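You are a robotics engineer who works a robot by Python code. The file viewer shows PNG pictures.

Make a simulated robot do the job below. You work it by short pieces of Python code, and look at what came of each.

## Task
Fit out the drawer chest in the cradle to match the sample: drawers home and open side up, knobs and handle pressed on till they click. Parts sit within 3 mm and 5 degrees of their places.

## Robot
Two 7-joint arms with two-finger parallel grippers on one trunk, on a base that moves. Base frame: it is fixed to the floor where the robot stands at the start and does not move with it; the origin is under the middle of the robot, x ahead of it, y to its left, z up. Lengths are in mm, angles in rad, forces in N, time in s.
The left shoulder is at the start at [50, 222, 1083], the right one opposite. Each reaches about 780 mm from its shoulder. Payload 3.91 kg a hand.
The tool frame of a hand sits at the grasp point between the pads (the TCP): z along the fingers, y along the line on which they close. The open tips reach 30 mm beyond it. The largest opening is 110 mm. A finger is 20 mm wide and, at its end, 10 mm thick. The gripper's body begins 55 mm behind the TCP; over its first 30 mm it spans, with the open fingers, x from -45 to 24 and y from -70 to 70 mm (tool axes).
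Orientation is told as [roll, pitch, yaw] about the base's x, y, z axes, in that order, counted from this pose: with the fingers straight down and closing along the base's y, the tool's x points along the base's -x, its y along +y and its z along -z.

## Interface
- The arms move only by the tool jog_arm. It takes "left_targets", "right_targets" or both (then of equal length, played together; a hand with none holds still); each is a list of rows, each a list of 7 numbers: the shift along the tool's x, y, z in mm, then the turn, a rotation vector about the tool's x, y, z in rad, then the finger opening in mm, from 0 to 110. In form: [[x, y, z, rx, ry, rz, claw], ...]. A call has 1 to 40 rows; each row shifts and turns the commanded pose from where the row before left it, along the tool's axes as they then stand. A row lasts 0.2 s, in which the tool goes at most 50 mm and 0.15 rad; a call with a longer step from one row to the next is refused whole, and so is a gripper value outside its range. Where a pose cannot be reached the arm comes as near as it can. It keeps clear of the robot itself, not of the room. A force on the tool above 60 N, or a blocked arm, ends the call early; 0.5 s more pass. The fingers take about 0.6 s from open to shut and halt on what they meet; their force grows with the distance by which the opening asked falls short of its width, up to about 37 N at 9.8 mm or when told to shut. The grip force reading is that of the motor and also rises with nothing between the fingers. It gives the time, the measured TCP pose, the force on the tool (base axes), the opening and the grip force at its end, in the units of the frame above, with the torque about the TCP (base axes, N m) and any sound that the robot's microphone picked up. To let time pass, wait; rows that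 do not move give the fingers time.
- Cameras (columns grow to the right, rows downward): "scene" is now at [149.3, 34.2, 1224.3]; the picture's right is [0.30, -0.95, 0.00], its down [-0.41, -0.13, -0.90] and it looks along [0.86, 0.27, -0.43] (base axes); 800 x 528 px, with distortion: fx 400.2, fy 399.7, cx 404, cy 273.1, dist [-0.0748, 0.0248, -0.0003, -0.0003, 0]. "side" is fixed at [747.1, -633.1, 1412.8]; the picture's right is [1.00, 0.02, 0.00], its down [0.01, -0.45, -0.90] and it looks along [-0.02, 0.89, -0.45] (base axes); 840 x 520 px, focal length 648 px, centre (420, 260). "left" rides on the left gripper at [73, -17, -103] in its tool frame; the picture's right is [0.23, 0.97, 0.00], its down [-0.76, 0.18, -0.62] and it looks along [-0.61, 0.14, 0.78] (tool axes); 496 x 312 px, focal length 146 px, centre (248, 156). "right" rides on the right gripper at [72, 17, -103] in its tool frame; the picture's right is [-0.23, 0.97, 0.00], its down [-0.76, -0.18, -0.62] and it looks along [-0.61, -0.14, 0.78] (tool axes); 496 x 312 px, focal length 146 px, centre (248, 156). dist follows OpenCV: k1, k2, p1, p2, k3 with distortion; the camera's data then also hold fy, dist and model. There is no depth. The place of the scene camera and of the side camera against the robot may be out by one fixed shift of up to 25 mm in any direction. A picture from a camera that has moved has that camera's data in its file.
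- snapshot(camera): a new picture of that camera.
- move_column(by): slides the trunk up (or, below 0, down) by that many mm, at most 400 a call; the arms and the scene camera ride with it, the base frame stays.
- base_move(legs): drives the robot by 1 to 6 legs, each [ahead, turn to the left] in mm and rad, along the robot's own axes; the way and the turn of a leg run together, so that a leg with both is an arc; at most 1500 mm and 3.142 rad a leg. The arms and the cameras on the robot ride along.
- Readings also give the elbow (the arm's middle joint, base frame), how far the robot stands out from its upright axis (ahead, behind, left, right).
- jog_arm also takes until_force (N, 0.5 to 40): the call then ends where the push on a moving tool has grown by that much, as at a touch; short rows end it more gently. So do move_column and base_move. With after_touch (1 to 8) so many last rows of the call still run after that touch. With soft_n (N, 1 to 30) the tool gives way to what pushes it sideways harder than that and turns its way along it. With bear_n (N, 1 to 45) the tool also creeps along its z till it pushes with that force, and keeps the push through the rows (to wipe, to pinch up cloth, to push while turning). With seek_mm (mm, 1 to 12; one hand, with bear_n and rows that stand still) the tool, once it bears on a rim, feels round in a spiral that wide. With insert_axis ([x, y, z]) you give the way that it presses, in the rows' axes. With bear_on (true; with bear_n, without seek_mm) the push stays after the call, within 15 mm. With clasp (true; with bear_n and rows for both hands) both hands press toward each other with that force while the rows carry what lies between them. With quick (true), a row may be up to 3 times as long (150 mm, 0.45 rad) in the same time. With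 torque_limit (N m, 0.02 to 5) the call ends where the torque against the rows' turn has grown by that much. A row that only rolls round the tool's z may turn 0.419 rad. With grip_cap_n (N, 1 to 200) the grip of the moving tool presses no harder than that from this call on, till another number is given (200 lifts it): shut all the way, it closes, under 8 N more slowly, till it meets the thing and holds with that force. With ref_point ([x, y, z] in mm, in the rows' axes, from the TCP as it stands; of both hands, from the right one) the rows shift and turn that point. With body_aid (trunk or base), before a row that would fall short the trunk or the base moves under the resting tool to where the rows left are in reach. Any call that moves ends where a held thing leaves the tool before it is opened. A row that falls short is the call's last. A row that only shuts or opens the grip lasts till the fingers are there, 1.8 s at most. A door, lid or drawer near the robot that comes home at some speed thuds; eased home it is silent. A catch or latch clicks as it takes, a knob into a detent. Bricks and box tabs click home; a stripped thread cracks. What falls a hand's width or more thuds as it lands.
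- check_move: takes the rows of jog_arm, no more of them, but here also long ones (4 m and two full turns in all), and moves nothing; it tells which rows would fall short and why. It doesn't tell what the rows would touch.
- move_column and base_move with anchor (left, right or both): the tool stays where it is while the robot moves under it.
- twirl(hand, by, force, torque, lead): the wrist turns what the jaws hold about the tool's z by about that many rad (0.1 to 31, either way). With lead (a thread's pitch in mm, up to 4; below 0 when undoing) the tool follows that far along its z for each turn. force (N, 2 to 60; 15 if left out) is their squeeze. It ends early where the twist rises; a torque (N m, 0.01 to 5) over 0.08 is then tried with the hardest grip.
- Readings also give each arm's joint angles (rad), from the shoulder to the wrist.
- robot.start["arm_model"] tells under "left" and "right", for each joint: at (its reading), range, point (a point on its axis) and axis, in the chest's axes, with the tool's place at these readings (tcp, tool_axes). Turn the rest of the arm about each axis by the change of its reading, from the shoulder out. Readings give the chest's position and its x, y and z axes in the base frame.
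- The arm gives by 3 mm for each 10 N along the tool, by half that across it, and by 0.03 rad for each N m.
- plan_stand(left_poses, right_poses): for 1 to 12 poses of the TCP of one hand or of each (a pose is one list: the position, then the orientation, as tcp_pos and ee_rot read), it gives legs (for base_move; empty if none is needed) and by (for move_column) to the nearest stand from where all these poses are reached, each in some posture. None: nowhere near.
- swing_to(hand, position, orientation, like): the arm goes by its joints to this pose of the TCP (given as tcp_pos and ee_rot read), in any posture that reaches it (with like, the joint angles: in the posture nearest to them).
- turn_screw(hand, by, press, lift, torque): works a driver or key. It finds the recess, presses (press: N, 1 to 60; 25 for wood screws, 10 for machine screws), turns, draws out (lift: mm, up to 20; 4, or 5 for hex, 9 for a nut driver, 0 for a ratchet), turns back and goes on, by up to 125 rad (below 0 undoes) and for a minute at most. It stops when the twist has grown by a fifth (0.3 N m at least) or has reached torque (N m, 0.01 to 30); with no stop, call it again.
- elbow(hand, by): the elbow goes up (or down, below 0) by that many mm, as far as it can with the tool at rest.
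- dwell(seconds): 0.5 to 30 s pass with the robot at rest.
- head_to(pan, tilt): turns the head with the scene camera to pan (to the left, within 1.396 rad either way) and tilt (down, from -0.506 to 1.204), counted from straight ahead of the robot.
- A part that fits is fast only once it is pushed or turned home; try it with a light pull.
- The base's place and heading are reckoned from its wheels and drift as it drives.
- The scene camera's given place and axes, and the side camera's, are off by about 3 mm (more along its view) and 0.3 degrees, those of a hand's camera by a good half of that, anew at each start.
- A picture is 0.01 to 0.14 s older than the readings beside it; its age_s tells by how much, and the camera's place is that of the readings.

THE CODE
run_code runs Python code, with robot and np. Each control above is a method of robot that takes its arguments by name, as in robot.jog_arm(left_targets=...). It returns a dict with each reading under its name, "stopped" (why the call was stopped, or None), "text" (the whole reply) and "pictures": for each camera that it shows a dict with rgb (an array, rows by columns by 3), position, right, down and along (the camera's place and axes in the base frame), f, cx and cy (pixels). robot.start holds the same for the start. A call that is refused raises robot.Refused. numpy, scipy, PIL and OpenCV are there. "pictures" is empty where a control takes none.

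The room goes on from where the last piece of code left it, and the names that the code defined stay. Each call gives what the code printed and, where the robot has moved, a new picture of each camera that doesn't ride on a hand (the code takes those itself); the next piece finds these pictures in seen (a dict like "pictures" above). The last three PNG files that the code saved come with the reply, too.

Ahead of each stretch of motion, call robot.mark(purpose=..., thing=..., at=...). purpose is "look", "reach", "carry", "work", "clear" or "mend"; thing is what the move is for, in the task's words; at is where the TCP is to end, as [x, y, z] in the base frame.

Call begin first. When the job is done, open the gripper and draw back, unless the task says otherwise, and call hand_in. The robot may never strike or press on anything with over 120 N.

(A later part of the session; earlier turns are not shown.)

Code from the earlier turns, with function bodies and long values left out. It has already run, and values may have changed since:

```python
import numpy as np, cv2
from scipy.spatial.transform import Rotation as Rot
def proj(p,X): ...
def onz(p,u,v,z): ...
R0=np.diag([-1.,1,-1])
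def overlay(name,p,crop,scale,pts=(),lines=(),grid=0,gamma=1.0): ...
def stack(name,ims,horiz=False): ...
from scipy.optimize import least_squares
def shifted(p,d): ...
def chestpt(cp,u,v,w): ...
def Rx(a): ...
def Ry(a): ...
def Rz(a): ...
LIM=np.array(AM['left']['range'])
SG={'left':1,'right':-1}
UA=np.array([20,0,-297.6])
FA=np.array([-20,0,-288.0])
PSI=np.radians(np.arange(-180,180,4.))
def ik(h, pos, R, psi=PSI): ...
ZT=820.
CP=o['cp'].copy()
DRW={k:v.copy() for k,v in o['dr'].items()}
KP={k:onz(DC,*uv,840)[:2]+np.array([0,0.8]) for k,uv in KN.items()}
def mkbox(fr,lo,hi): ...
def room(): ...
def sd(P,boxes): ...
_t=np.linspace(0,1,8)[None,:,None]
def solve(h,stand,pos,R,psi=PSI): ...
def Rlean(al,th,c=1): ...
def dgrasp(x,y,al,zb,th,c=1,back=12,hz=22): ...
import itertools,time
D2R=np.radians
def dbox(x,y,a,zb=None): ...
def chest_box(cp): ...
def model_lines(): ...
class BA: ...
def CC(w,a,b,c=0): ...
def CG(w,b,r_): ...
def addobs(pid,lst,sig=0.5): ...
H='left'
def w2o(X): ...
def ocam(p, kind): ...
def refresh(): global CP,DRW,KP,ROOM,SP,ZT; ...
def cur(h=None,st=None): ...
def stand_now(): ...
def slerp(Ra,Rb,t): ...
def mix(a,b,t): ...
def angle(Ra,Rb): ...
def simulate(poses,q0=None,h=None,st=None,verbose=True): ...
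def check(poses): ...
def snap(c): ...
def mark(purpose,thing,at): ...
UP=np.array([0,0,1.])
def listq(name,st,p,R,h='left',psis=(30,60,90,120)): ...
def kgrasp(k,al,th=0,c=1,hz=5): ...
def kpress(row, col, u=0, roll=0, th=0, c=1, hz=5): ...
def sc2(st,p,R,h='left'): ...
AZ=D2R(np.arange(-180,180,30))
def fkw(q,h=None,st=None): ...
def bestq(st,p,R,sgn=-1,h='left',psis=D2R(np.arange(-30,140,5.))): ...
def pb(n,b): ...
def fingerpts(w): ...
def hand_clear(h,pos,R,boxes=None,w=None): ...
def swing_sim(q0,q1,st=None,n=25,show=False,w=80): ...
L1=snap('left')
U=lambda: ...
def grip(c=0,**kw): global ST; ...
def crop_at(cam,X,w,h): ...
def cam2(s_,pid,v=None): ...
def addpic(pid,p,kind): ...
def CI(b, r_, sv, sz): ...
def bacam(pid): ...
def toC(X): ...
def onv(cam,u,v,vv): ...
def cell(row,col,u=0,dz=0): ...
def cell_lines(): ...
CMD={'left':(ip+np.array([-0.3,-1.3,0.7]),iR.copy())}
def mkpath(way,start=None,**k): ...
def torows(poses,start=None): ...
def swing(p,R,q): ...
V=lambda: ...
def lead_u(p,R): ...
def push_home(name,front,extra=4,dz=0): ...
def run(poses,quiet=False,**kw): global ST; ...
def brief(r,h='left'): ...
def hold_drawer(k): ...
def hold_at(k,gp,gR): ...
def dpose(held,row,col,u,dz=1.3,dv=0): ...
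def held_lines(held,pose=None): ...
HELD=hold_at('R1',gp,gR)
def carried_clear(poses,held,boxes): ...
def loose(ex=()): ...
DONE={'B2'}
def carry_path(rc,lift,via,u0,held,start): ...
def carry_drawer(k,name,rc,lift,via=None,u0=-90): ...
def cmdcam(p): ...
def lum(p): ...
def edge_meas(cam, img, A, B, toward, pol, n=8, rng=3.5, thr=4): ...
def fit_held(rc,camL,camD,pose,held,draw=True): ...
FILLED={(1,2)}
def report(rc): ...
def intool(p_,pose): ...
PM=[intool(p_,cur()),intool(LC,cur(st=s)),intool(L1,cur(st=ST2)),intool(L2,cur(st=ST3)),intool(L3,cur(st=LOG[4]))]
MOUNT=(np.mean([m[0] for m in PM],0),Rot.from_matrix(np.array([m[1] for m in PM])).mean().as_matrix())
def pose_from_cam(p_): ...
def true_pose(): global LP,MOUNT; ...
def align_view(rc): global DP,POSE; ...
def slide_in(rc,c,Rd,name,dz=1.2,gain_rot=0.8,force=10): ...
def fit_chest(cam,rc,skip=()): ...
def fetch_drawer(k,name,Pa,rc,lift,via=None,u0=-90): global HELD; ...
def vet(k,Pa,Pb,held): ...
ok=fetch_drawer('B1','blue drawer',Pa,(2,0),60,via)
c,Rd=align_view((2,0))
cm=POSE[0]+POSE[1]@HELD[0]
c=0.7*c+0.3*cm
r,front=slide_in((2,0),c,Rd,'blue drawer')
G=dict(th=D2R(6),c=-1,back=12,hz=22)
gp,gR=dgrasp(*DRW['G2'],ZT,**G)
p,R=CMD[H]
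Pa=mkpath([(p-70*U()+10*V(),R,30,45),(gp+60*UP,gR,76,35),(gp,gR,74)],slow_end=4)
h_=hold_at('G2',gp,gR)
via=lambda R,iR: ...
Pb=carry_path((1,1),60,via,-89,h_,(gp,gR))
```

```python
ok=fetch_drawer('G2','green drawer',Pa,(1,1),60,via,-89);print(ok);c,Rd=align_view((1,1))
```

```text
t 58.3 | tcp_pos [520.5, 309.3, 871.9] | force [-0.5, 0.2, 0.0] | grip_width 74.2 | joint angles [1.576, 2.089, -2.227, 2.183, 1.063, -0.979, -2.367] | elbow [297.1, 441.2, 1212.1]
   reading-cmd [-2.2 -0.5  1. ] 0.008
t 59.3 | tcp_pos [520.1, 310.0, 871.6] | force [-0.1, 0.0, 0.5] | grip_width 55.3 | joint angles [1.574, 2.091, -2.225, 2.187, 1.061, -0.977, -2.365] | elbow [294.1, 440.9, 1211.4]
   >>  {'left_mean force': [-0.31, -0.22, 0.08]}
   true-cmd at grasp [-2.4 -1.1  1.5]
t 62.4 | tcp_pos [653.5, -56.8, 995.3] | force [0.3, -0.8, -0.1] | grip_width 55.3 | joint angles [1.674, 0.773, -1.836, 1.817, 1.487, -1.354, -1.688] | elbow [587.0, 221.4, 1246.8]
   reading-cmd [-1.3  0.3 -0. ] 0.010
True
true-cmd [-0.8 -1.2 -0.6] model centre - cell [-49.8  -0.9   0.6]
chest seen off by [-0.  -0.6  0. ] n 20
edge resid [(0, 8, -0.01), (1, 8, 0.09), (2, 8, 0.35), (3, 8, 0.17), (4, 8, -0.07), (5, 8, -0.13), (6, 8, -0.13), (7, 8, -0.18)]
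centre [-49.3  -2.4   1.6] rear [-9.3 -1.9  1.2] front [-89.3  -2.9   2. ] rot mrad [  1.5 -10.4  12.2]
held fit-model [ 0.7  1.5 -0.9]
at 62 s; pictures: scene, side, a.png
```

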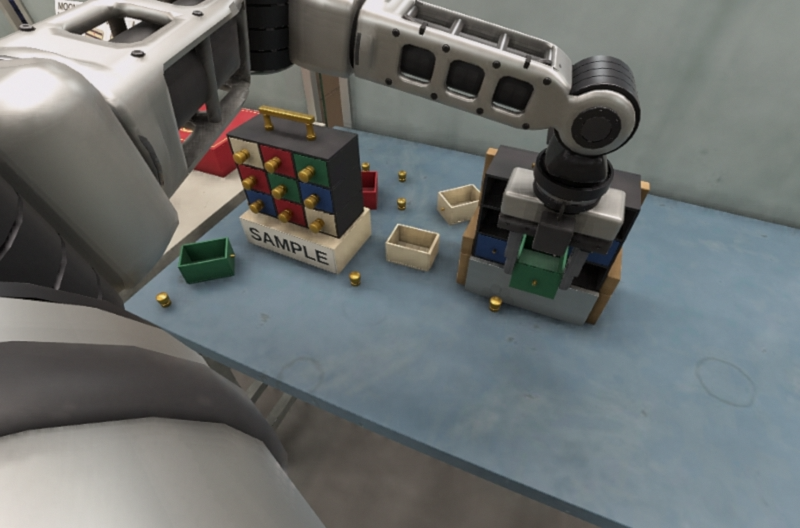

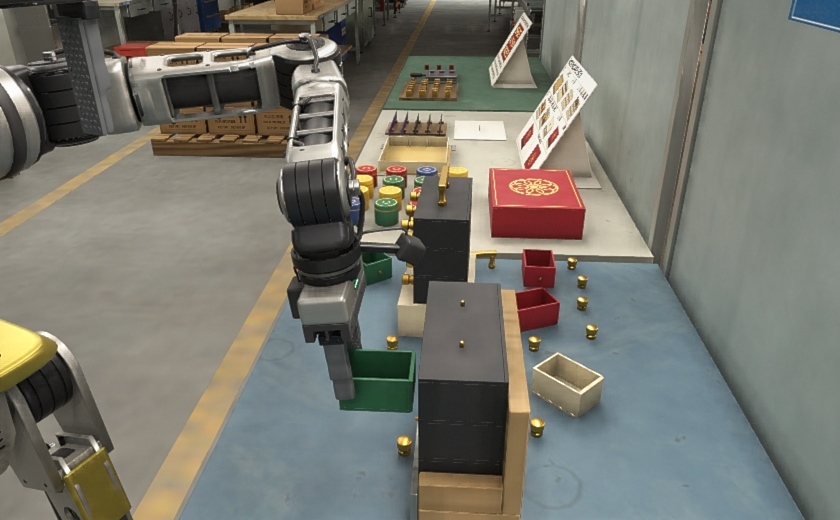

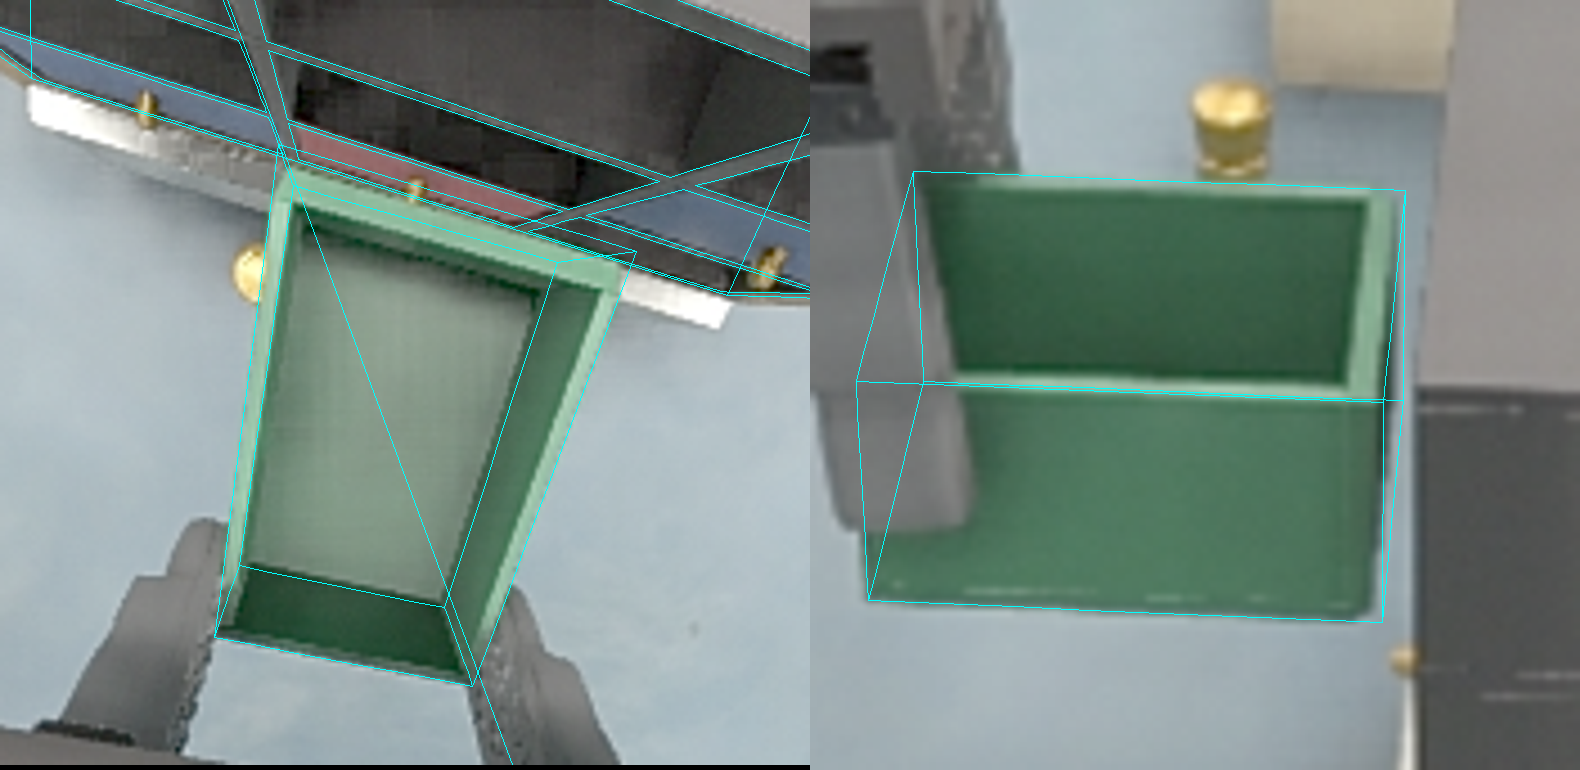

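```python
cm=POSE[0]+POSE[1]@HELD[0];c=0.7*c+0.3*cm
r,front=slide_in((1,1),c,Rd,'green drawer',gain_rot=0.6);print(front)
if not r['stopped']:
    push_home('green drawer',front);print(lead_u(*true_pose()));DONE.add('G2');FILLED.add((1,1))
print(MOUNT[0],len(PM))
G=dict(th=D2R(-6),c=-1,back=10,hz=20)
gp,gR=dgrasp(*DRW['G1'],ZT,**G);p,R=CMD[H]
Pa=mkpath([(p-90*U()+20*V(),R,30,60),(np.array([570,280,975.]),slerp(R,gR,0.65),60,100),(gp+62*UP-14*U(),gR,74,35),(gp,gR,72)],slow_end=4)
h_=hold_at('G1',gp,gR);via=lambda R,iR:[(np.array([560,300,1000.]),slerp(R,iR,0.25),0,100),(np.array([580,40,1040.]),slerp(R,iR,0.85),0,100)]
Pb=carry_path((0,2),65,via,-89,h_,(gp,gR));vet('G1',Pa,Pb,h_)
```

```text
t 65.5 | tcp_pos [719.7, -60.8, 994.0] | force [-0.1, 0.8, -0.8] | grip_width 55.3 | joint angles [1.641, 0.712, -1.805, 1.534, 1.518, -1.349, -1.916] | elbow [589.4, 202.9, 1235.1]
   reading-cmd [-1.5 -2.5 -1. ] 0.009
-22.7426640044239
t 69.2 | tcp_pos [725.4, -60.7, 994.4] | force [-2.2, -0.6, 0.3] | grip_width 24.2 | joint angles [1.651, 0.702, -1.819, 1.503, 1.536, -1.342, -1.941] | elbow [594.0, 199.7, 1234.2]
   reading-cmd [-3.6 -1.9 -0.6] 0.007
   finger edge at u = 0.5
0.28480381730706894
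[  72.9  -15.9 -103.6] 13
sim: rows 46 margin 0.09@22 arm clear 36@22 step 0.73@35 hand clear 17@0 q [1.52, 0.45, -1.45, 1.13, 1.58, -1.69, -2.07]
check: every row is in reach
drawer [31, 32, 46, 64, 81, 94, 102, 102, 91, 79, 74, 85, 105, 118, 109, 90, 79, 67, 53, 41, 22, 9]
hand in [11, 40, 60, 63, 67, 85, 88, 88, 78, 70, 78, 64, 60, 64, 64, 58, 49, 42, 35, 30, 28, 26, 24]
hand out [24, 23, 25, 40, 55, 68, 78, 81, 78, 85, 104, 99, 107, 118, 123, 115, 100, 94, 90, 88, 79, 66]
at 69 s; pictures: scene, side
```

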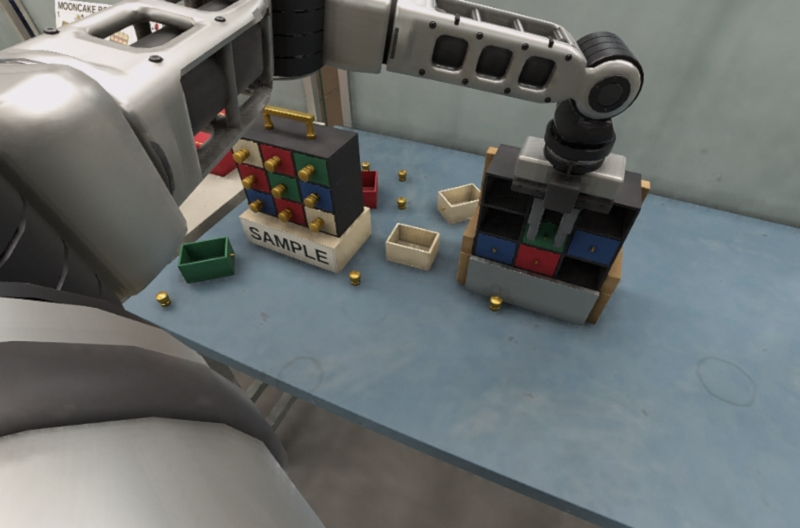

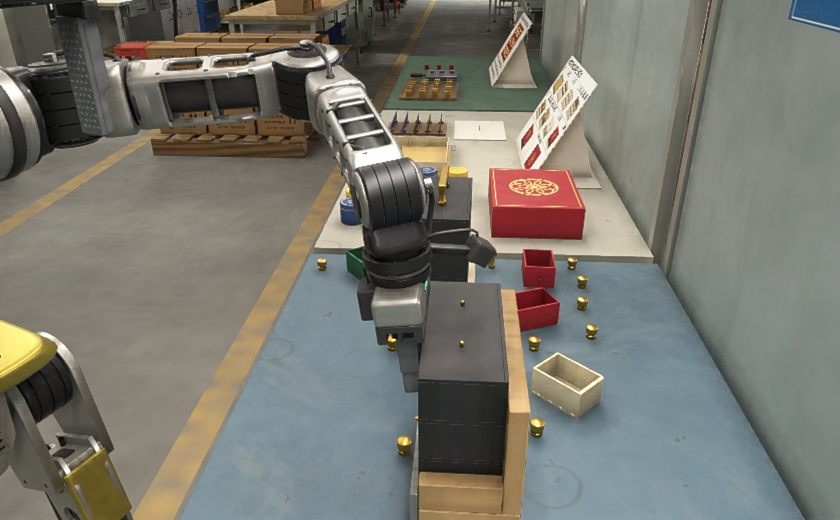

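```python
MOUNT=(np.array([72.8,-17,-103.3]),MOUNT[1])
def true_pose():
    global LP
    LP=snap('left');return pose_from_cam(LP)
ok=fetch_drawer('G1','green drawer',Pa,(0,2),65,via,-89);print(ok);c,Rd=align_view((0,2))
```

```text
t 74.3 | tcp_pos [640.5, 441.6, 870.2] | force [-0.4, 0.0, 0.3] | grip_width 72.4 | joint angles [1.803, 1.813, -2.311, 1.332, 1.744, -0.998, -1.037] | elbow [374.8, 432.6, 1200.8]
   reading-cmd [-3.4 -1.9  1.3] 0.004
t 75.3 | tcp_pos [640.3, 441.7, 870.3] | force [-0.2, 0.0, -0.4] | grip_width 55.1 | joint angles [1.803, 1.813, -2.311, 1.332, 1.744, -0.998, -1.037] | elbow [374.8, 432.6, 1200.8]
   >>  {'left_mean force': [-0.06, 0.07, -0.13]}
   true-cmd at grasp [-2.9 -1.3  0.6]
t 80.1 | tcp_pos [657.6, -121.8, 1039.2] | force [0.5, -0.9, -1.2] | grip_width 55.1 | joint angles [1.656, 0.548, -1.696, 1.471, 1.749, -1.524, -1.834] | elbow [594.8, 152.8, 1248.6]
   reading-cmd [-1.3 -2.4 -1.2] 0.003
True
true-cmd [-3.6 -3.5 -0.5] model centre - cell [-52.2  -3.7   0.9]
chest seen off by [0. 0. 0.] n 0
edge resid [(0, 8, -0.02), (1, 8, -0.1), (2, 8, 1.09), (3, 8, 0.15), (4, 7, 0.24), (5, 8, -0.03), (6, 8, -0.1), (7, 8, -0.28)]
centre [-53.9  -4.4   1.3] rear [-13.9  -4.3   0.4] front [-93.9  -4.4   2.2] rot mrad [ -2.8 -23.    1.3]
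held fit-model [-1.7  0.7 -0.2]
at 80 s; pictures: scene, side, a.png
```

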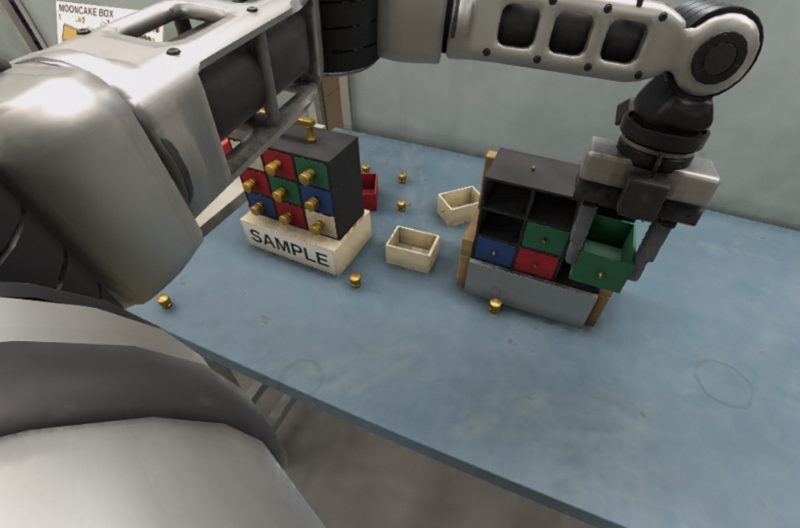

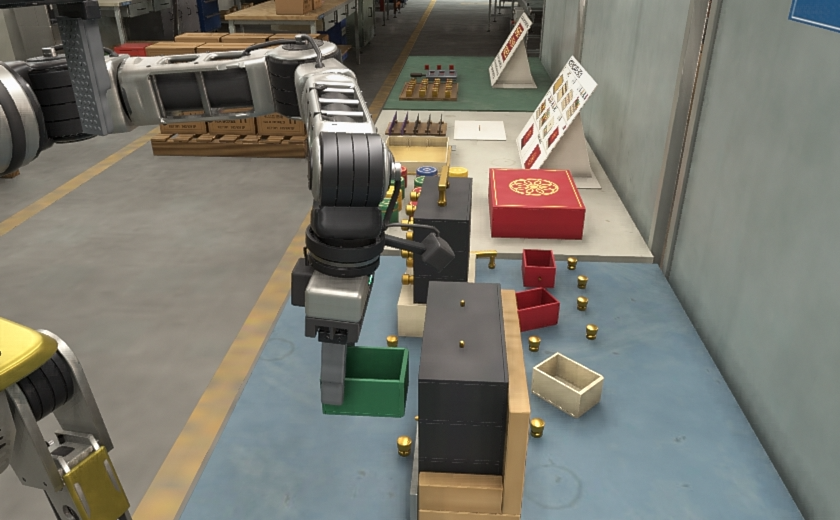

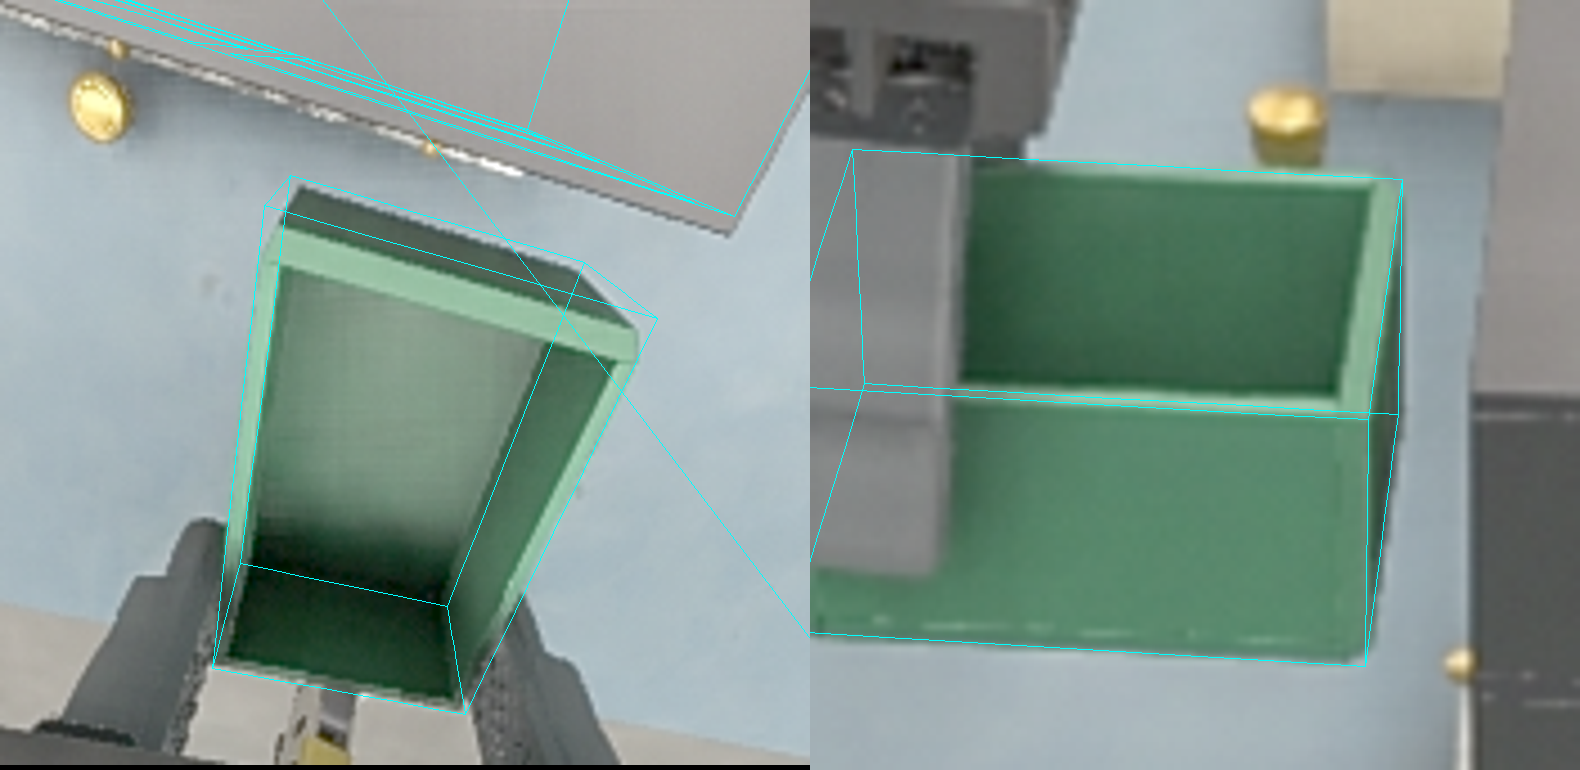

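```python
def occluded(cam,X,boxes):
    o_=np.array(cam['position']);d=X-o_
    for c,R,hh in boxes:
        oo=R.T@(o_-c);dd=R.T@d;dd=np.where(np.abs(dd)<1e-9,1e-9,dd);t1=(-hh-oo)/dd;t2=(hh-oo)/dd;tn=np.minimum(t1,t2).max();tf=np.maximum(t1,t2).min()
        if tn<tf and tf>0 and tn<0.985: return True
    return False
def tool_boxes(pose,w,grow=3):
    p,R=pose;B=[]
    for lo,hi in(((-45,-72,-125),(25,72,-53)),((-10,w/2,-55),(10,w/2+15,30)),((-10,-w/2-15,-55),(10,-w/2,30))):
        lo=np.array(lo,float);hi=np.array(hi,float);B.append((p+R@((lo+hi)/2),R,(hi-lo)/2+grow))
    return B
def Cw(u,v,z): return chestpt(CP,u,v,z)
def seat(cam,occl,verbose=True,sig=(1,1,0.7),rng=(6,3,2)):
    img=lum(cam);E=[];cz=toC(cam['position'])
    if cz[2]>5:
        E+=[(Cw(5,sg*95,0),Cw(70,sg*95,0),sg*V(),0,6) for sg in(1,-1)]
        E+=[(Cw(0,-90,0),Cw(0,90,0),-U(),0 if cz[0]>-12 else -1,14)]
    if cz[0]<-25:
        for r_ in range(3):
            for c in range(3):
                if (r_,c) in FILLED: Ed=[((28,6),(28,36),(1,0)),((-28,6),(-28,36),(-1,0)),((-22,42),(22,42),(0,1)),((-22,0),(22,0),(0,-1))]
                else: Ed=[((29,8),(29,36),(-1,0)),((-29,8),(-29,36),(1,0)),((-20,44),(20,44),(0,-1))]
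                E+=[(cell(r_,c,0,a[1])+a[0]*V(),cell(r_,c,0,b[1])+b[0]*V(),tw[0]*V()+tw[1]*UP,-1,4) for a,b,tw in Ed]
    x=np.zeros(3);Rc=Rz(CP[3])
    for rg in rng:
        cm=shifted(cam,Rc@x);M=[]
        for j,(A,B,tw,pol,n) in enumerate(E):
            for t,uv,nn,g in edge_meas(cm,img,A,B,tw,pol,n=n,rng=rg,thr=4):
                X=A+(B-A)*t
                if not occluded(cm,X,occl): M.append((X,uv,nn,min(g,20)/20))
        if not M: return cam,x
        XX=np.array([m[0] for m in M]);UV=np.array([m[1] for m in M]);NN=np.array([m[2] for m in M]);WW=np.array([m[3] for m in M])
        f=lambda x:np.r_[((proj(shifted(cam,Rc@x),XX)-UV)*NN).sum(1)*WW/0.7,x/np.array(sig)]
        r=least_squares(f,x,loss='soft_l1');x=r.x
    if verbose: print('camera seated by',x,'n',len(M),'rms %.2f'%np.sqrt(np.mean((r.fun[:-3]*0.7/WW)**2)))
    return shifted(cam,Rc@x),Rc@x
def align_view(rc):
    global DP,POSE
    tp=true_pose();DP=snap('side');dm=(cur()[0]-np.array([0,1,0])-tp[0])/2
    p,R=tp[0]+dm,tp[1];hb=(p+R@HELD[0]+21*UP,R@HELD[1],np.array([45,32,25.]))
    cl,d=seat(shifted(ocam(LP,'left'),dm),tool_boxes((p,R),56)+[hb]);POSE=(p+d,R)
    print('true-cmd',POSE[0]-CMD[H][0],'cam-true',tp[0]-POSE[0],'read-true',cur()[0]-POSE[0],'model centre - cell',toC(POSE[0]+POSE[1]@HELD[0])-toC(cell(*rc)))
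    c,Rd=fit_held(rc,cl,ocam(DP,'side'),POSE,HELD);e=Rot.from_matrix(Rz(CP[3]+np.pi).T@Rd).as_rotvec()
    print('centre',toC(c)-toC(cell(*rc)),'rear',toC(c+Rd@[-40,0,0])-toC(cell(*rc)),'front',toC(c+Rd@[40,0,0])-toC(cell(*rc)),'rot mrad',e*1e3)
    hh=(POSE[1].T@(c-POSE[0]),POSE[1].T@Rd);print('held fit-model',hh[0]-HELD[0])
    LL=cell_lines()+held_lines(hh,POSE);c2=ocam(DP,'side')
    stack('a.png',[overlay(None,cl,(170,0,350,170),4.5,lines=LL,gamma=0.55),overlay(None,c2,crop_at(c2,cell(*rc,-45,21),110,110),7,lines=held_lines(hh,POSE),gamma=0.6)],True)
    return c,Rd
c,Rd=align_view((0,2))
```

```text
camera seated by [ 0.7  0.7 -0.1] n 8 rms 0.50
true-cmd [-1.7 -2.8 -1. ] cam-true [-1.8 -0.7  0.5] read-true [ 0.5  0.4 -0.2] model centre - cell [-50.4  -2.9   0.4]
edge resid [(0, 8, -0.13), (1, 8, -0.06), (2, 8, 0.82), (3, 8, 0.21), (4, 7, 0.27), (5, 8, -0.04), (6, 8, -0.09), (7, 8, -0.46)]
centre [-52.9  -3.6   0.9] rear [-12.9  -3.5  -0.6] front [-92.9  -3.8   2.5] rot mrad [ -3.4 -38.3   3.6]
held fit-model [-2.5  0.7 -0.3]
at 80 s; pictures: a.png
```

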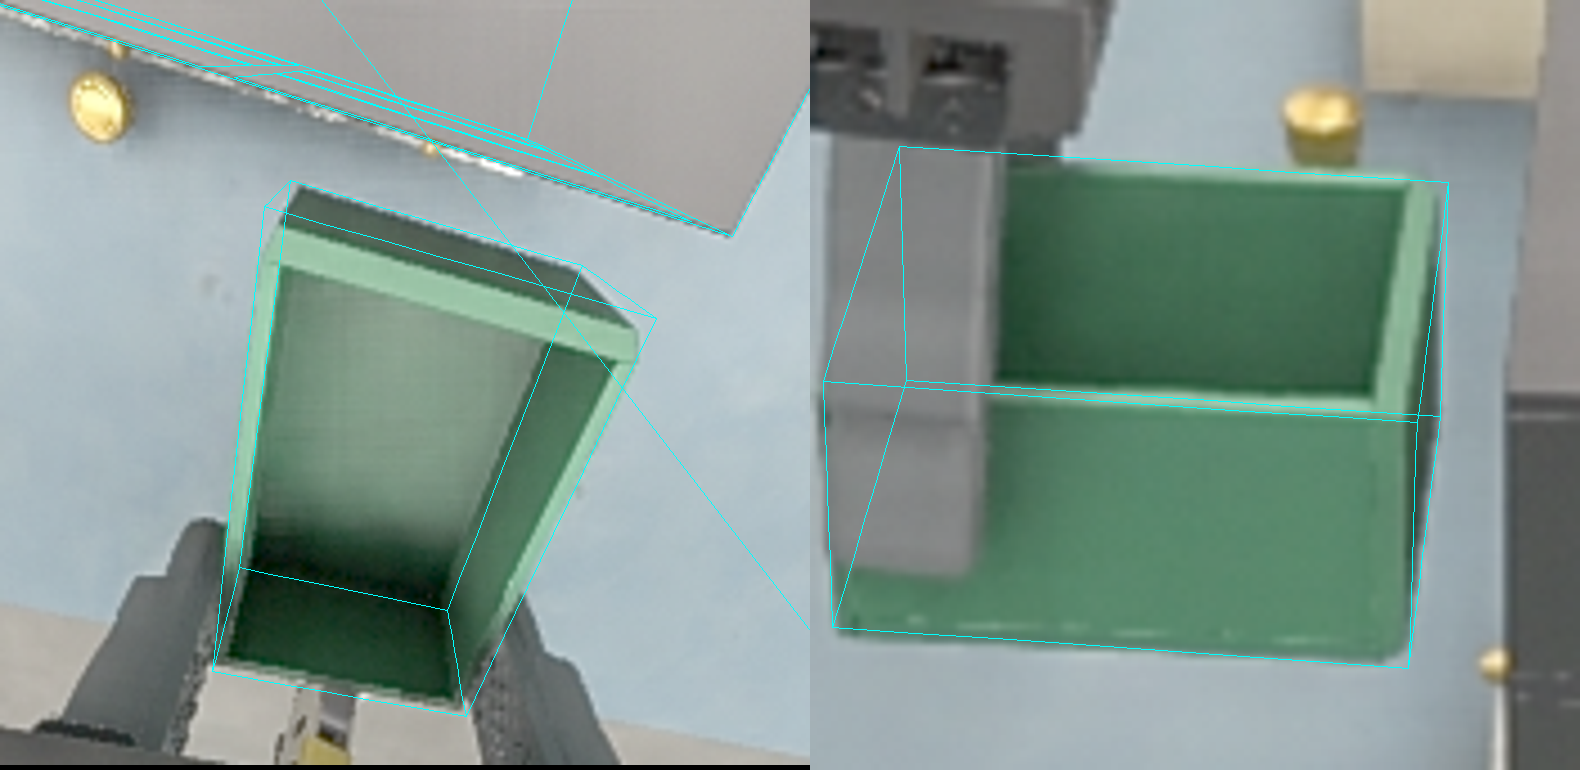

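```python
def fit_held(rc,camL,camD,pose,held,draw=True):
    p,R=pose;c0=p+R@held[0];Rd0=R@held[1];IL=lum(camL);ID=lum(camD);occ=tool_boxes(pose,56,1)
    E=[('L',(-28,25,42),(20,25,42),(0,-1,0),-1),('L',(-28,-25,42),(20,-25,42),(0,1,0),-1),('L',(-33,-18,42),(-33,18,42),(1,0,0),-1),
       ('D',(-28,-25,42),(30,-25,42),(0,1,0),-1),('D',(-28,25,42),(10,25,42),(0,-1,0),-1),('D',(-28,28,42),(10,28,42),(0,1,0),-1),('D',(-28,28,0),(34,28,0),(0,0,-1),0)]
    x=np.zeros(6);cams={'L':camL,'D':camD};ims={'L':IL,'D':ID}
    W=lambda x,l:c0+x[:3]+Rot.from_rotvec(x[3:]*1e-3).as_matrix()@Rd0@np.array(l,float)
    for it in range(3):
        M=[]
        for j,(c,A,B,tw,pol) in enumerate(E):
            for t,uv,nn,g in edge_meas(cams[c],ims[c],W(x,A),W(x,B),Rd0@np.array(tw,float),pol,n=10,rng=3.5 if it==0 else 2):
                l=np.array(A)+(np.array(B)-np.array(A))*t
                if c=='L' or not occluded(camD,W(x,l),occ): M.append((c,l,uv,nn,j))
        f=lambda x:np.r_[[(proj(cams[c],W(x,l))[0]-uv)@nn/(0.9 if c=='L' else 0.4) for c,l,uv,nn,j in M],x[:3]/np.array([2,1,2]),x[3:]/np.array([6,10,8])]
        r=least_squares(f,x,loss='soft_l1');x=r.x
    print('edge resid',[(j,sum(m[4]==j for m in M),round(float(np.mean([a*0.6 for a,m in zip(r.fun,M) if m[4]==j] or [9])),2)) for j in range(len(E))])
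    return W(x,(0,0,0)),Rot.from_rotvec(x[3:]*1e-3).as_matrix()@Rd0
c,Rd=align_view((0,2))
```

```text
camera seated by [ 0.7  0.7 -0.1] n 8 rms 0.50
true-cmd [-1.7 -2.8 -1. ] cam-true [-1.8 -0.7  0.5] read-true [ 0.4  0.4 -0.2] model centre - cell [-50.4  -2.9   0.4]
edge resid [(0, 10, -0.07), (1, 10, -0.16), (2, 10, 0.0), (3, 7, 0.33), (4, 10, -0.13), (5, 10, -0.08), (6, 10, -0.28)]
centre [-49.8  -3.5   0.4] rear [-9.8 -3.5  0.5] front [-89.8  -3.4   0.2] rot mrad [-3.9  3.6 -1.5]
held fit-model [ 0.6  0.6 -0. ]
at 80 s; pictures: a.png
```

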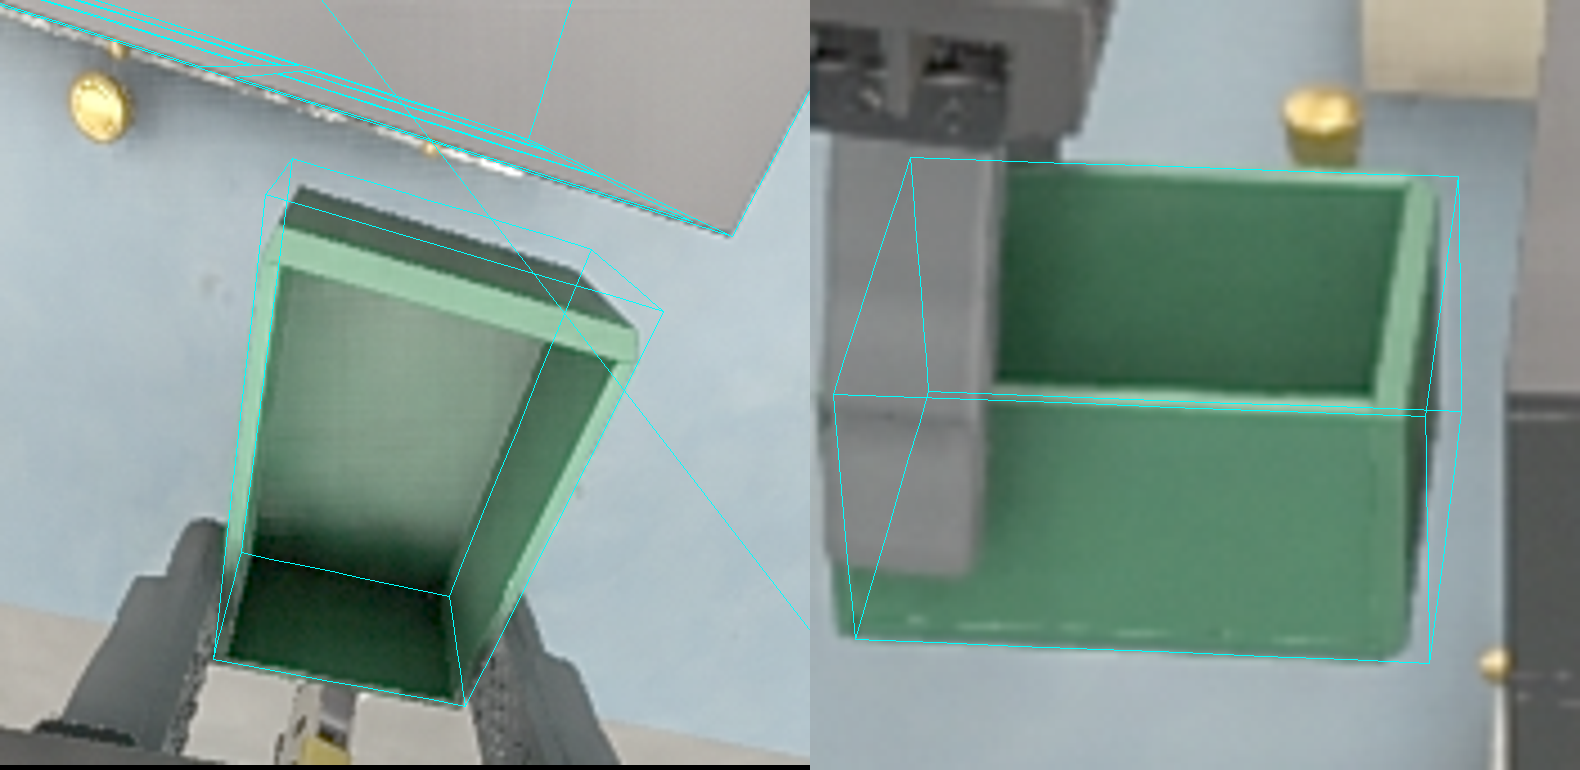

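```python
def push_home(name,front,extra=3.5,lean=None):
    p,R=CMD[H];tp=true_pose();tp=((tp[0]+cur()[0])/2,tp[1]);off=lead_u(p,R)-lead_u(*tp)
    R2=R if lean is None else Rlean(CP[3]+np.pi,lean,-1);p2=p+30*R[:,2]-30*R2[:,2];p2=p2+(front-5+off-lead_u(p2,R2))*U()
    mark('work',name,p2-lead_u(p2,R2)*U())
    run([(p,R,68)]+[(p+(p2-p)*t,slerp(R,R2,t),68) for t in(0.3,0.75,1)]+[(p2,R2,24)],quiet=True)
    d=extra+off-lead_u(p2,R2);n=int(np.ceil(d/5))
    r=run([(p2+d*(i+1)/n*U(),R2,24) for i in range(n)],until_force=4)
    tp=true_pose();print('   finger edge at u = %.1f / %.1f'%(lead_u(*cur()),lead_u(*tp)));resync();return r
def resync():
    tp=true_pose();m=(tp[0]+cur()[0]-np.array([0,1,0]))/2;e=m-CMD[H][0]
    if np.linalg.norm(e)>1.5: CMD[H]=(m,CMD[H][1]);print('   cmd resynced by',e)
r,front=slide_in((0,2),c,Rd,'green drawer',gain_rot=0.6);print(front)
if not r['stopped']:
    push_home('green drawer',front-2.5,lean=D2R(8));DONE.add('G1');FILLED.add((0,2))
```

```text
t 83.1 | tcp_pos [716.4, -120.5, 1041.4] | force [-0.3, 0.4, -1.3] | grip_width 55.1 | joint angles [1.632, 0.468, -1.674, 1.161, 1.74, -1.573, -2.059] | elbow [596.6, 131.9, 1241.8]
   reading-cmd [-3.1 -1.5  0.1] 0.006
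-29.496792376952556
t 87.7 | tcp_pos [720.9, -120.6, 1041.0] | force [-0.7, -0.2, -0.2] | grip_width 24.2 | joint angles [1.698, 0.527, -1.751, 1.386, 1.564, -1.438, -1.887] | elbow [594.9, 147.4, 1253.1]
   >> stopped in row 9 (left hand): the force on the tool changed by as much as was asked; the commanded pose now lies on the row's line, as far along as the tool got {}
   reading-cmd [-0.1 -1.5 -0.2] 0.008
   finger edge at u = -0.1 / 0.4
   cmd resynced by [ 0.1 -2.9  0.2]
at 88 s; pictures: scene, side
```

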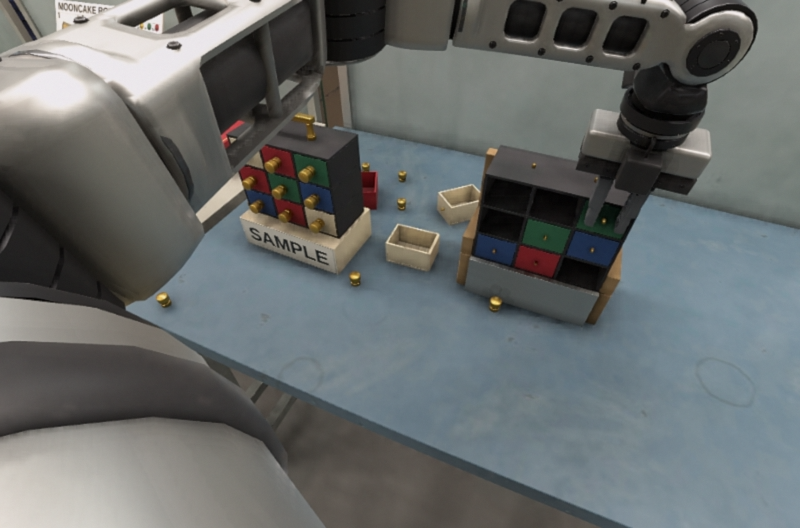

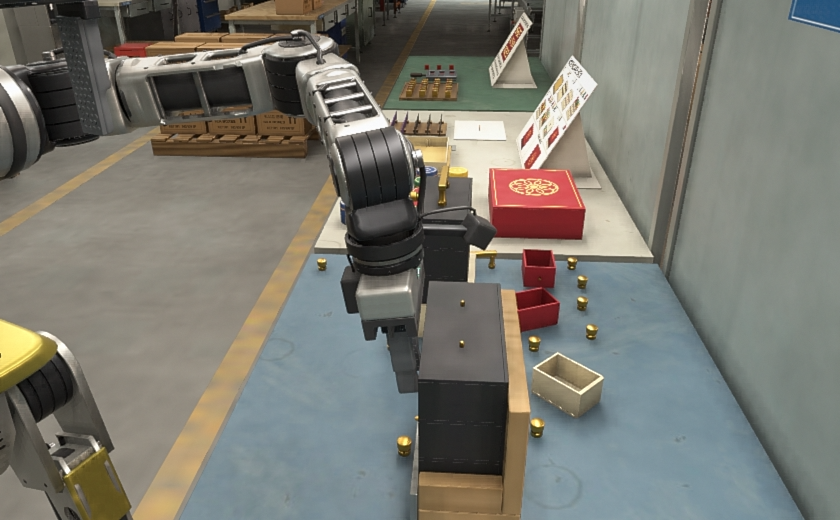

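```python
def jac(q,h='left'):
    g=SG[h];S=np.array([50,222.2*g,0]);A=[];P=[]
    R=np.eye(3);A.append(-R[:,1]);P.append(S);R=Ry(-q[0]);A.append(g*R[:,0]);P.append(S);R=R@Rx(g*q[1]);A.append(g*R[:,2]);P.append(S);R=R@Rz(g*q[2]);E=S+R@UA
    A.append(-R[:,1]);P.append(E);R=R@Ry(-q[3]);W=E+R@FA;A.append(g*R[:,2]);P.append(W);R=R@Rz(g*q[4]);A.append(-R[:,1]);P.append(W);R=R@Ry(-q[5]);A.append(g*R[:,2]);P.append(W);R=R@Rz(g*q[6])@R0
    p=W+190*R[:,2];A=np.array(A);return p,R,np.r_[np.cross(A,p-np.array(P)).T/300,A.T]
def rotv(R):
    v=np.array([R[2,1]-R[1,2],R[0,2]-R[2,0],R[1,0]-R[0,1]])/2;n=np.linalg.norm(v);return v*(np.arctan2(n,(np.trace(R)-1)/2)/n if n>1e-9 else 1)
MID=LIM.mean(1);RNG=(LIM[:,1]-LIM[:,0])/2
def track(poses,q,st,k=0.0,mode='mid',sub=2,h='left',zone=0.5):
    q=np.array(q,float);B=Rz(st[2]);T=np.array([st[0],st[1],st[3]]);out=[];prev=fkw(q,h,st)[:2]+(0,)
    for ps in poses:
        for j in range(sub):
            t=(j+1)/sub;p=B.T@(prev[0]+(ps[0]-prev[0])*t-T);R=B.T@(slerp(prev[1],ps[1],t) if t<1 else ps[1])
            for it in range(3):
                pc,Rc,J=jac(q,h);e=np.r_[(p-pc)/300,rotv(R@Rc.T)];Ji=J.T@np.linalg.inv(J@J.T+1e-4*np.eye(6));dq=Ji@e
                if it==0 and k:
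                    gq=(MID-q)/RNG**2 if mode=='mid' else np.maximum(0,zone-(q-LIM[:,0]))-np.maximum(0,zone-(LIM[:,1]-q))
                    dq=dq+k*(np.eye(7)-Ji@J)@gq
                q=np.clip(q+dq,LIM[:,0]+0.02,LIM[:,1]-0.02)
        pc,Rc,_=jac(q,h);out.append((q.copy(),np.linalg.norm(p-pc)+200*angle(R,Rc)));prev=ps
    return out
qs=[1.651,0.702,-1.819,1.503,1.536,-1.342,-1.941];qa=np.array([1.803,1.813,-2.311,1.332,1.744,-0.998,-1.037]);qb=np.array([1.656,0.548,-1.696,1.471,1.749,-1.524,-1.834])
for mode,k in(('mid',0),('mid',0.02),('mid',0.05),('mid',0.15),('lim',0.02),('lim',0.1),('lim',0.3)):
    a=track(Pa,qs,stand_now(),k,mode)[-1][0];b=track(Pb,qa,stand_now(),k,mode)[-1][0];print(mode,k,np.round(a-qa,2).tolist(),np.round(b-qb,2).tolist())
```

```text
mid 0 [0.0, -0.01, -0.01, -0.02, 0.02, -0.0, -0.01] [0.03, 0.0, -0.04, -0.0, 0.03, 0.01, -0.02]
mid 0.02 [-0.26, -0.06, 0.16, -0.02, 0.12, 0.07, -0.04] [-0.06, 0.01, 0.11, -0.0, -0.06, -0.07, -0.01]
mid 0.05 [-0.55, -0.08, 0.37, -0.02, 0.21, 0.12, -0.06] [-0.18, 0.0, 0.28, -0.0, -0.17, -0.17, 0.0]
mid 0.15 [-0.99, -0.1, 0.71, -0.02, 0.32, 0.18, -0.1] [-0.34, -0.03, 0.52, -0.0, -0.33, -0.32, -0.01]
lim 0.02 [-0.0, -0.01, -0.01, -0.02, 0.02, -0.0, -0.02] [0.03, 0.0, -0.03, -0.0, 0.03, 0.01, -0.02]
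lim 0.1 [-0.02, -0.02, 0.0, -0.02, 0.03, 0.0, -0.02] [0.02, 0.01, -0.02, -0.0, 0.03, 0.0, -0.02]
lim 0.3 [-0.06, -0.03, 0.03, -0.02, 0.05, 0.02, -0.02] [0.01, 0.01, -0.0, -0.0, 0.01, -0.01, -0.02]
at 88 s; pictures: none, as the robot has not moved
```

```python
ROOM=room();ROOM['chest']=mkbox(CP,(0,-95,820),(84,95,1037));ROOM['hpins']=mkbox(CP,(38,-44,1030),(46,44,1046))
_ru=np.array([60,52,46,46,46,46,48,54.]);_rf=np.array([54,48,44,44,44,44,44,46.])
BODY=[(np.array([-20,0,-150.]),np.eye(3),np.array([120,140,230.])),(np.array([60,0,150.]),np.eye(3),np.array([100,80,110.]))]
def arm_clear(S,E,W,st):
    pts=np.concatenate([S+(E[:,None]-S)*_t,E[:,None]+(W-E[:,None])*_t],1);rr=np.r_[_ru,_rf]
    cl=(sd(pts,ROOM.values())-rr).min(1);pb=(pts[:,3:]-np.array([st[0],st[1],st[3]]))@Rz(st[2])
    return np.minimum(cl,(sd(pb,BODY)-rr[3:]).min(1))
def solve(h,stand,pos,R,psi=PSI):
    B=Rz(stand[2]);T=np.array([stand[0],stand[1],stand[3]])
    Q,E,P=ik(h,B.T@(pos-T),B.T@R,psi)
    if len(Q)==0: return Q,P,np.zeros(0),np.zeros(0),E
    Ew=E@B.T+T;W=pos-190*R[:,2];S=B@np.array([50,222.2*SG[h],0])+T
    m=np.minimum(Q-LIM[:,0],LIM[:,1]-Q);m[:,3]=np.minimum(m[:,3],Q[:,3]-0.25)
    return Q,P,m.min(1),arm_clear(S,Ew,W,stand),Ew
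PS=D2R(np.arange(-30,101,10.))
def sc3(st,p,R,sg=1):
    Q,P,m,cl,_=solve('left',st,p,R,PS);ok=Q[:,5]*sg>-0.05 if len(Q) else []
    return np.minimum(np.minimum(m/0.35,cl/35),1)[ok].max() if np.any(ok) else -1
HND=np.r_[w2o([822,499,0])[:2],np.arctan2(8,80)-0.0095]
THS=(20,32,45)
KG={(k,th):[kgrasp(k,a,D2R(th),-1,4) for a in AZ if hand_clear('left',*kgrasp(k,a,D2R(th),-1,4))>12] for k in KP for th in THS}
print({k:len(v) for k,v in KG.items()})
t0=time.time();res=[]
for bx in(225,255,285):
  for by in(160,210,260,310,360):
    for hd in(-35,-50,-65,-80):
        st=(bx,by,D2R(hd),1236)
        pr={th:max((min(sc3(st,*kpress(r_,c,-10,D2R(ro),D2R(th),-1,4)) for r_,c in((0,1),(2,2),(2,1),(0,2))),ro) for ro in(15,-15,-45)) for th in THS}
        if max(v[0] for v in pr.values())<0.4: continue
        kk={k:max((min(max([sc3(st,*g) for g in KG[k,th]]+[-1]),pr[th][0]),th) for th in THS) for k in('k4','k5','k6','k7','k8','k9','k1')}
        dd={k:max(sc3(st,*dgrasp(*DRW[k],ZT,D2R(th),-1),sg) for th in ths for sg in(1,-1)) for k,ths in(('C2',(20,30)),('R2',(0,-10)),('R3',(0,15)),('C1',(0,)))}
        res.append((min([v[0] for k,v in kk.items() if k!='k1']+[dd[k] for k in('C2','R2','R3')]),bx,by,hd,{k:(round(float(v[0]),1),v[1]) for k,v in pr.items()},' '.join(f'{k}:{v[0]:.1f}/{v[1]}' for k,v in kk.items()),' '.join(f'{k}:{v:.1f}' for k,v in dd.items())))
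res.sort(key=lambda r:-r[0]);print(time.time()-t0)
for r_ in res[:20]:print(round(r_[0],2),*r_[1:])
```

```text
{('k1', 20): 12, ('k1', 32): 12, ('k1', 45): 12, ('k2', 20): 1, ('k2', 32): 4, ('k2', 45): 5, ('k3', 20): 0, ('k3', 32): 2, ('k3', 45): 3, ('k4', 20): 12, ('k4', 32): 12, ('k4', 45): 9, ('k5', 20): 12, ('k5', 32): 12, ('k5', 45): 11, ('k6', 20): 12, ('k6', 32): 12, ('k6', 45): 12, ('k7', 20): 12, ('k7', 32): 12, ('k7', 45): 12, ('k8', 20): 10, ('k8', 32): 9, ('k8', 45): 8, ('k9', 20): 0, ('k9', 32): 3, ('k9', 45): 5}
9.803860425949097
1.0 285 260 -65 {20: (0.3, -15), 32: (0.6, -15), 45: (1.0, -15)} k4:1.0/45 k5:1.0/45 k6:1.0/45 k7:1.0/45 k8:1.0/45 k9:1.0/45 k1:0.5/32 C2:1.0 R2:1.0 R3:1.0 C1:0.9
1.0 285 310 -65 {20: (0.5, -15), 32: (0.7, -15), 45: (1.0, -15)} k4:1.0/45 k5:1.0/45 k6:1.0/45 k7:1.0/45 k8:1.0/45 k9:1.0/45 k1:0.7/32 C2:1.0 R2:1.0 R3:1.0 C1:0.6
1.0 285 360 -80 {20: (0.3, 15), 32: (0.7, -15), 45: (1.0, -15)} k4:1.0/45 k5:1.0/45 k6:1.0/45 k7:1.0/45 k8:1.0/45 k9:1.0/45 k1:0.4/45 C2:1.0 R2:1.0 R3:1.0 C1:1.0
0.92 255 310 -80 {20: (0.2, 15), 32: (0.5, -15), 45: (1.0, -15)} k4:0.9/45 k5:1.0/45 k6:1.0/45 k7:1.0/45 k8:1.0/45 k9:1.0/45 k1:0.1/45 C2:1.0 R2:1.0 R3:1.0 C1:1.0
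0.89 285 260 -50 {20: (0.6, -15), 32: (0.9, -15), 45: (1.0, -15)} k4:1.0/45 k5:1.0/45 k6:1.0/45 k7:0.9/32 k8:0.9/32 k9:0.9/32 k1:0.8/32 C2:0.9 R2:1.0 R3:1.0 C1:0.7
0.87 285 310 -80 {20: (0.2, 15), 32: (0.5, -15), 45: (0.9, -15)} k4:0.9/45 k5:0.9/45 k6:0.9/45 k7:0.9/45 k8:0.9/45 k9:0.9/45 k1:-0.2/45 C2:1.0 R2:1.0 R3:1.0 C1:1.0
0.86 285 360 -65 {20: (0.7, -15), 32: (0.9, -15), 45: (1.0, -15)} k4:1.0/45 k5:1.0/45 k6:1.0/45 k7:1.0/45 k8:1.0/45 k9:0.9/32 k1:0.6/32 C2:1.0 R2:1.0 R3:1.0 C1:0.7
0.84 285 210 -50 {20: (0.5, -15), 32: (0.8, 15), 45: (1.0, -15)} k4:1.0/45 k5:1.0/45 k6:0.8/45 k7:1.0/45 k8:0.9/45 k9:0.9/45 k1:0.8/32 C2:0.9 R2:1.0 R3:1.0 C1:0.6
0.78 255 210 -50 {20: (0.5, -15), 32: (0.8, 15), 45: (1.0, -15)} k4:1.0/45 k5:0.8/32 k6:0.8/32 k7:0.9/45 k8:0.8/32 k9:0.8/32 k1:0.8/32 C2:1.0 R2:1.0 R3:1.0 C1:0.6
0.78 285 160 -35 {20: (0.5, -15), 32: (0.8, -15), 45: (1.0, -15)} k4:1.0/45 k5:0.8/32 k6:0.8/32 k7:0.8/32 k8:0.8/32 k9:0.8/32 k1:0.9/45 C2:0.8 R2:1.0 R3:1.0 C1:0.8
0.77 255 310 -65 {20: (0.6, -15), 32: (0.8, -15), 45: (1.0, -15)} k4:1.0/45 k5:1.0/45 k6:0.9/45 k7:0.8/45 k8:0.8/45 k9:0.8/32 k1:0.8/32 C2:1.0 R2:1.0 R3:1.0 C1:0.5
0.75 285 160 -50 {20: (0.3, -15), 32: (0.6, 15), 45: (0.8, 15)} k4:0.8/45 k5:0.8/45 k6:0.8/45 k7:0.8/45 k8:0.8/45 k9:0.8/45 k1:0.7/45 C2:1.0 R2:1.0 R3:1.0 C1:0.5
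0.75 255 260 -65 {20: (0.4, -15), 32: (0.6, 15), 45: (1.0, -15)} k4:1.0/45 k5:1.0/45 k6:0.8/45 k7:1.0/45 k8:0.7/45 k9:0.9/45 k1:0.6/32 C2:0.9 R2:1.0 R3:1.0 C1:0.9
0.73 285 210 -65 {20: (0.1, 15), 32: (0.5, 15), 45: (0.7, 15)} k4:0.7/45 k5:0.7/45 k6:0.7/45 k7:0.7/45 k8:0.7/45 k9:0.7/45 k1:0.1/32 C2:1.0 R2:1.0 R3:1.0 C1:1.0
0.72 225 260 -65 {20: (0.5, -15), 32: (0.7, -15), 45: (1.0, -15)} k4:1.0/45 k5:0.7/32 k6:0.7/32 k7:0.7/32 k8:0.7/32 k9:0.7/32 k1:0.7/45 C2:0.8 R2:1.0 R3:1.0 C1:0.8
0.71 255 360 -80 {20: (0.4, -15), 32: (0.7, -15), 45: (1.0, -15)} k4:1.0/45 k5:1.0/45 k6:0.9/45 k7:1.0/45 k8:1.0/45 k9:0.7/32 k1:0.5/32 C2:0.9 R2:1.0 R3:1.0 C1:1.0
0.69 255 210 -65 {20: (0.2, -15), 32: (0.5, 15), 45: (0.8, -15)} k4:0.8/45 k5:0.8/45 k6:0.8/45 k7:0.8/45 k8:0.7/45 k9:0.8/45 k1:0.5/32 C2:1.0 R2:1.0 R3:1.0 C1:1.0
0.66 255 160 -50 {20: (0.4, -15), 32: (0.7, 15), 45: (0.8, 15)} k4:0.7/32 k5:0.7/32 k6:0.7/32 k7:0.8/45 k8:0.7/32 k9:0.8/45 k1:0.8/45 C2:0.9 R2:1.0 R3:1.0 C1:0.5
0.62 285 260 -80 {20: (0.1, 15), 32: (0.3, -15), 45: (0.6, -15)} k4:0.6/45 k5:0.6/45 k6:0.6/45 k7:0.6/45 k8:0.6/45 k9:0.6/45 k1:-0.1/45 C2:1.0 R2:1.0 R3:1.0 C1:1.0
0.55 225 210 -65 {20: (0.3, -15), 32: (0.5, -15), 45: (0.8, -15)} k4:0.5/32 k5:0.5/32 k6:0.5/32 k7:0.8/45 k8:0.5/32 k9:0.5/32 k1:0.8/45 C2:0.8 R2:1.0 R3:1.0 C1:1.0
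at 88 s; pictures: none, as the robot has not moved
```

```python
overlay('a.png',L1,(0,0,260,220),5,grid=20,gamma=0.8)
RP=snap('right');overlay('b.png',RP,(0,0,496,200),2.8,grid=20,gamma=0.8)
overlay('c.png',snap('left'),(0,0,496,200),2.8,grid=20,gamma=0.8)
def toB(X,st=None):
    st=st or stand_now();return Rz(st[2]).T@(np.array(X)-[st[0],st[1],0])
for uv in((175,48),(195,74),(187,85),(140,116),(148,108)): print(uv,[toB(onz(L1,*uv,z)).round() for z in(0,100,200)])
```

```text
(175, 48) [array([-180.,  172.,    0.]), array([-138.,  189.,  100.]), array([-96., 206., 200.])]
(195, 74) [array([-14., 204.,   0.]), array([ 12., 218., 100.]), array([ 38., 232., 200.])]
(187, 85) [array([ 18., 125.,   0.]), array([ 41., 146., 100.]), array([ 65., 167., 200.])]
(140, 116) [array([  47., -257.,    0.]), array([  68., -199.,  100.]), array([  88., -142.,  200.])]
(148, 108) [array([  28., -179.,    0.]), array([  51., -129.,  100.]), array([ 73., -79., 200.])]
at 88 s; pictures: a.png, b.png, c.png
```

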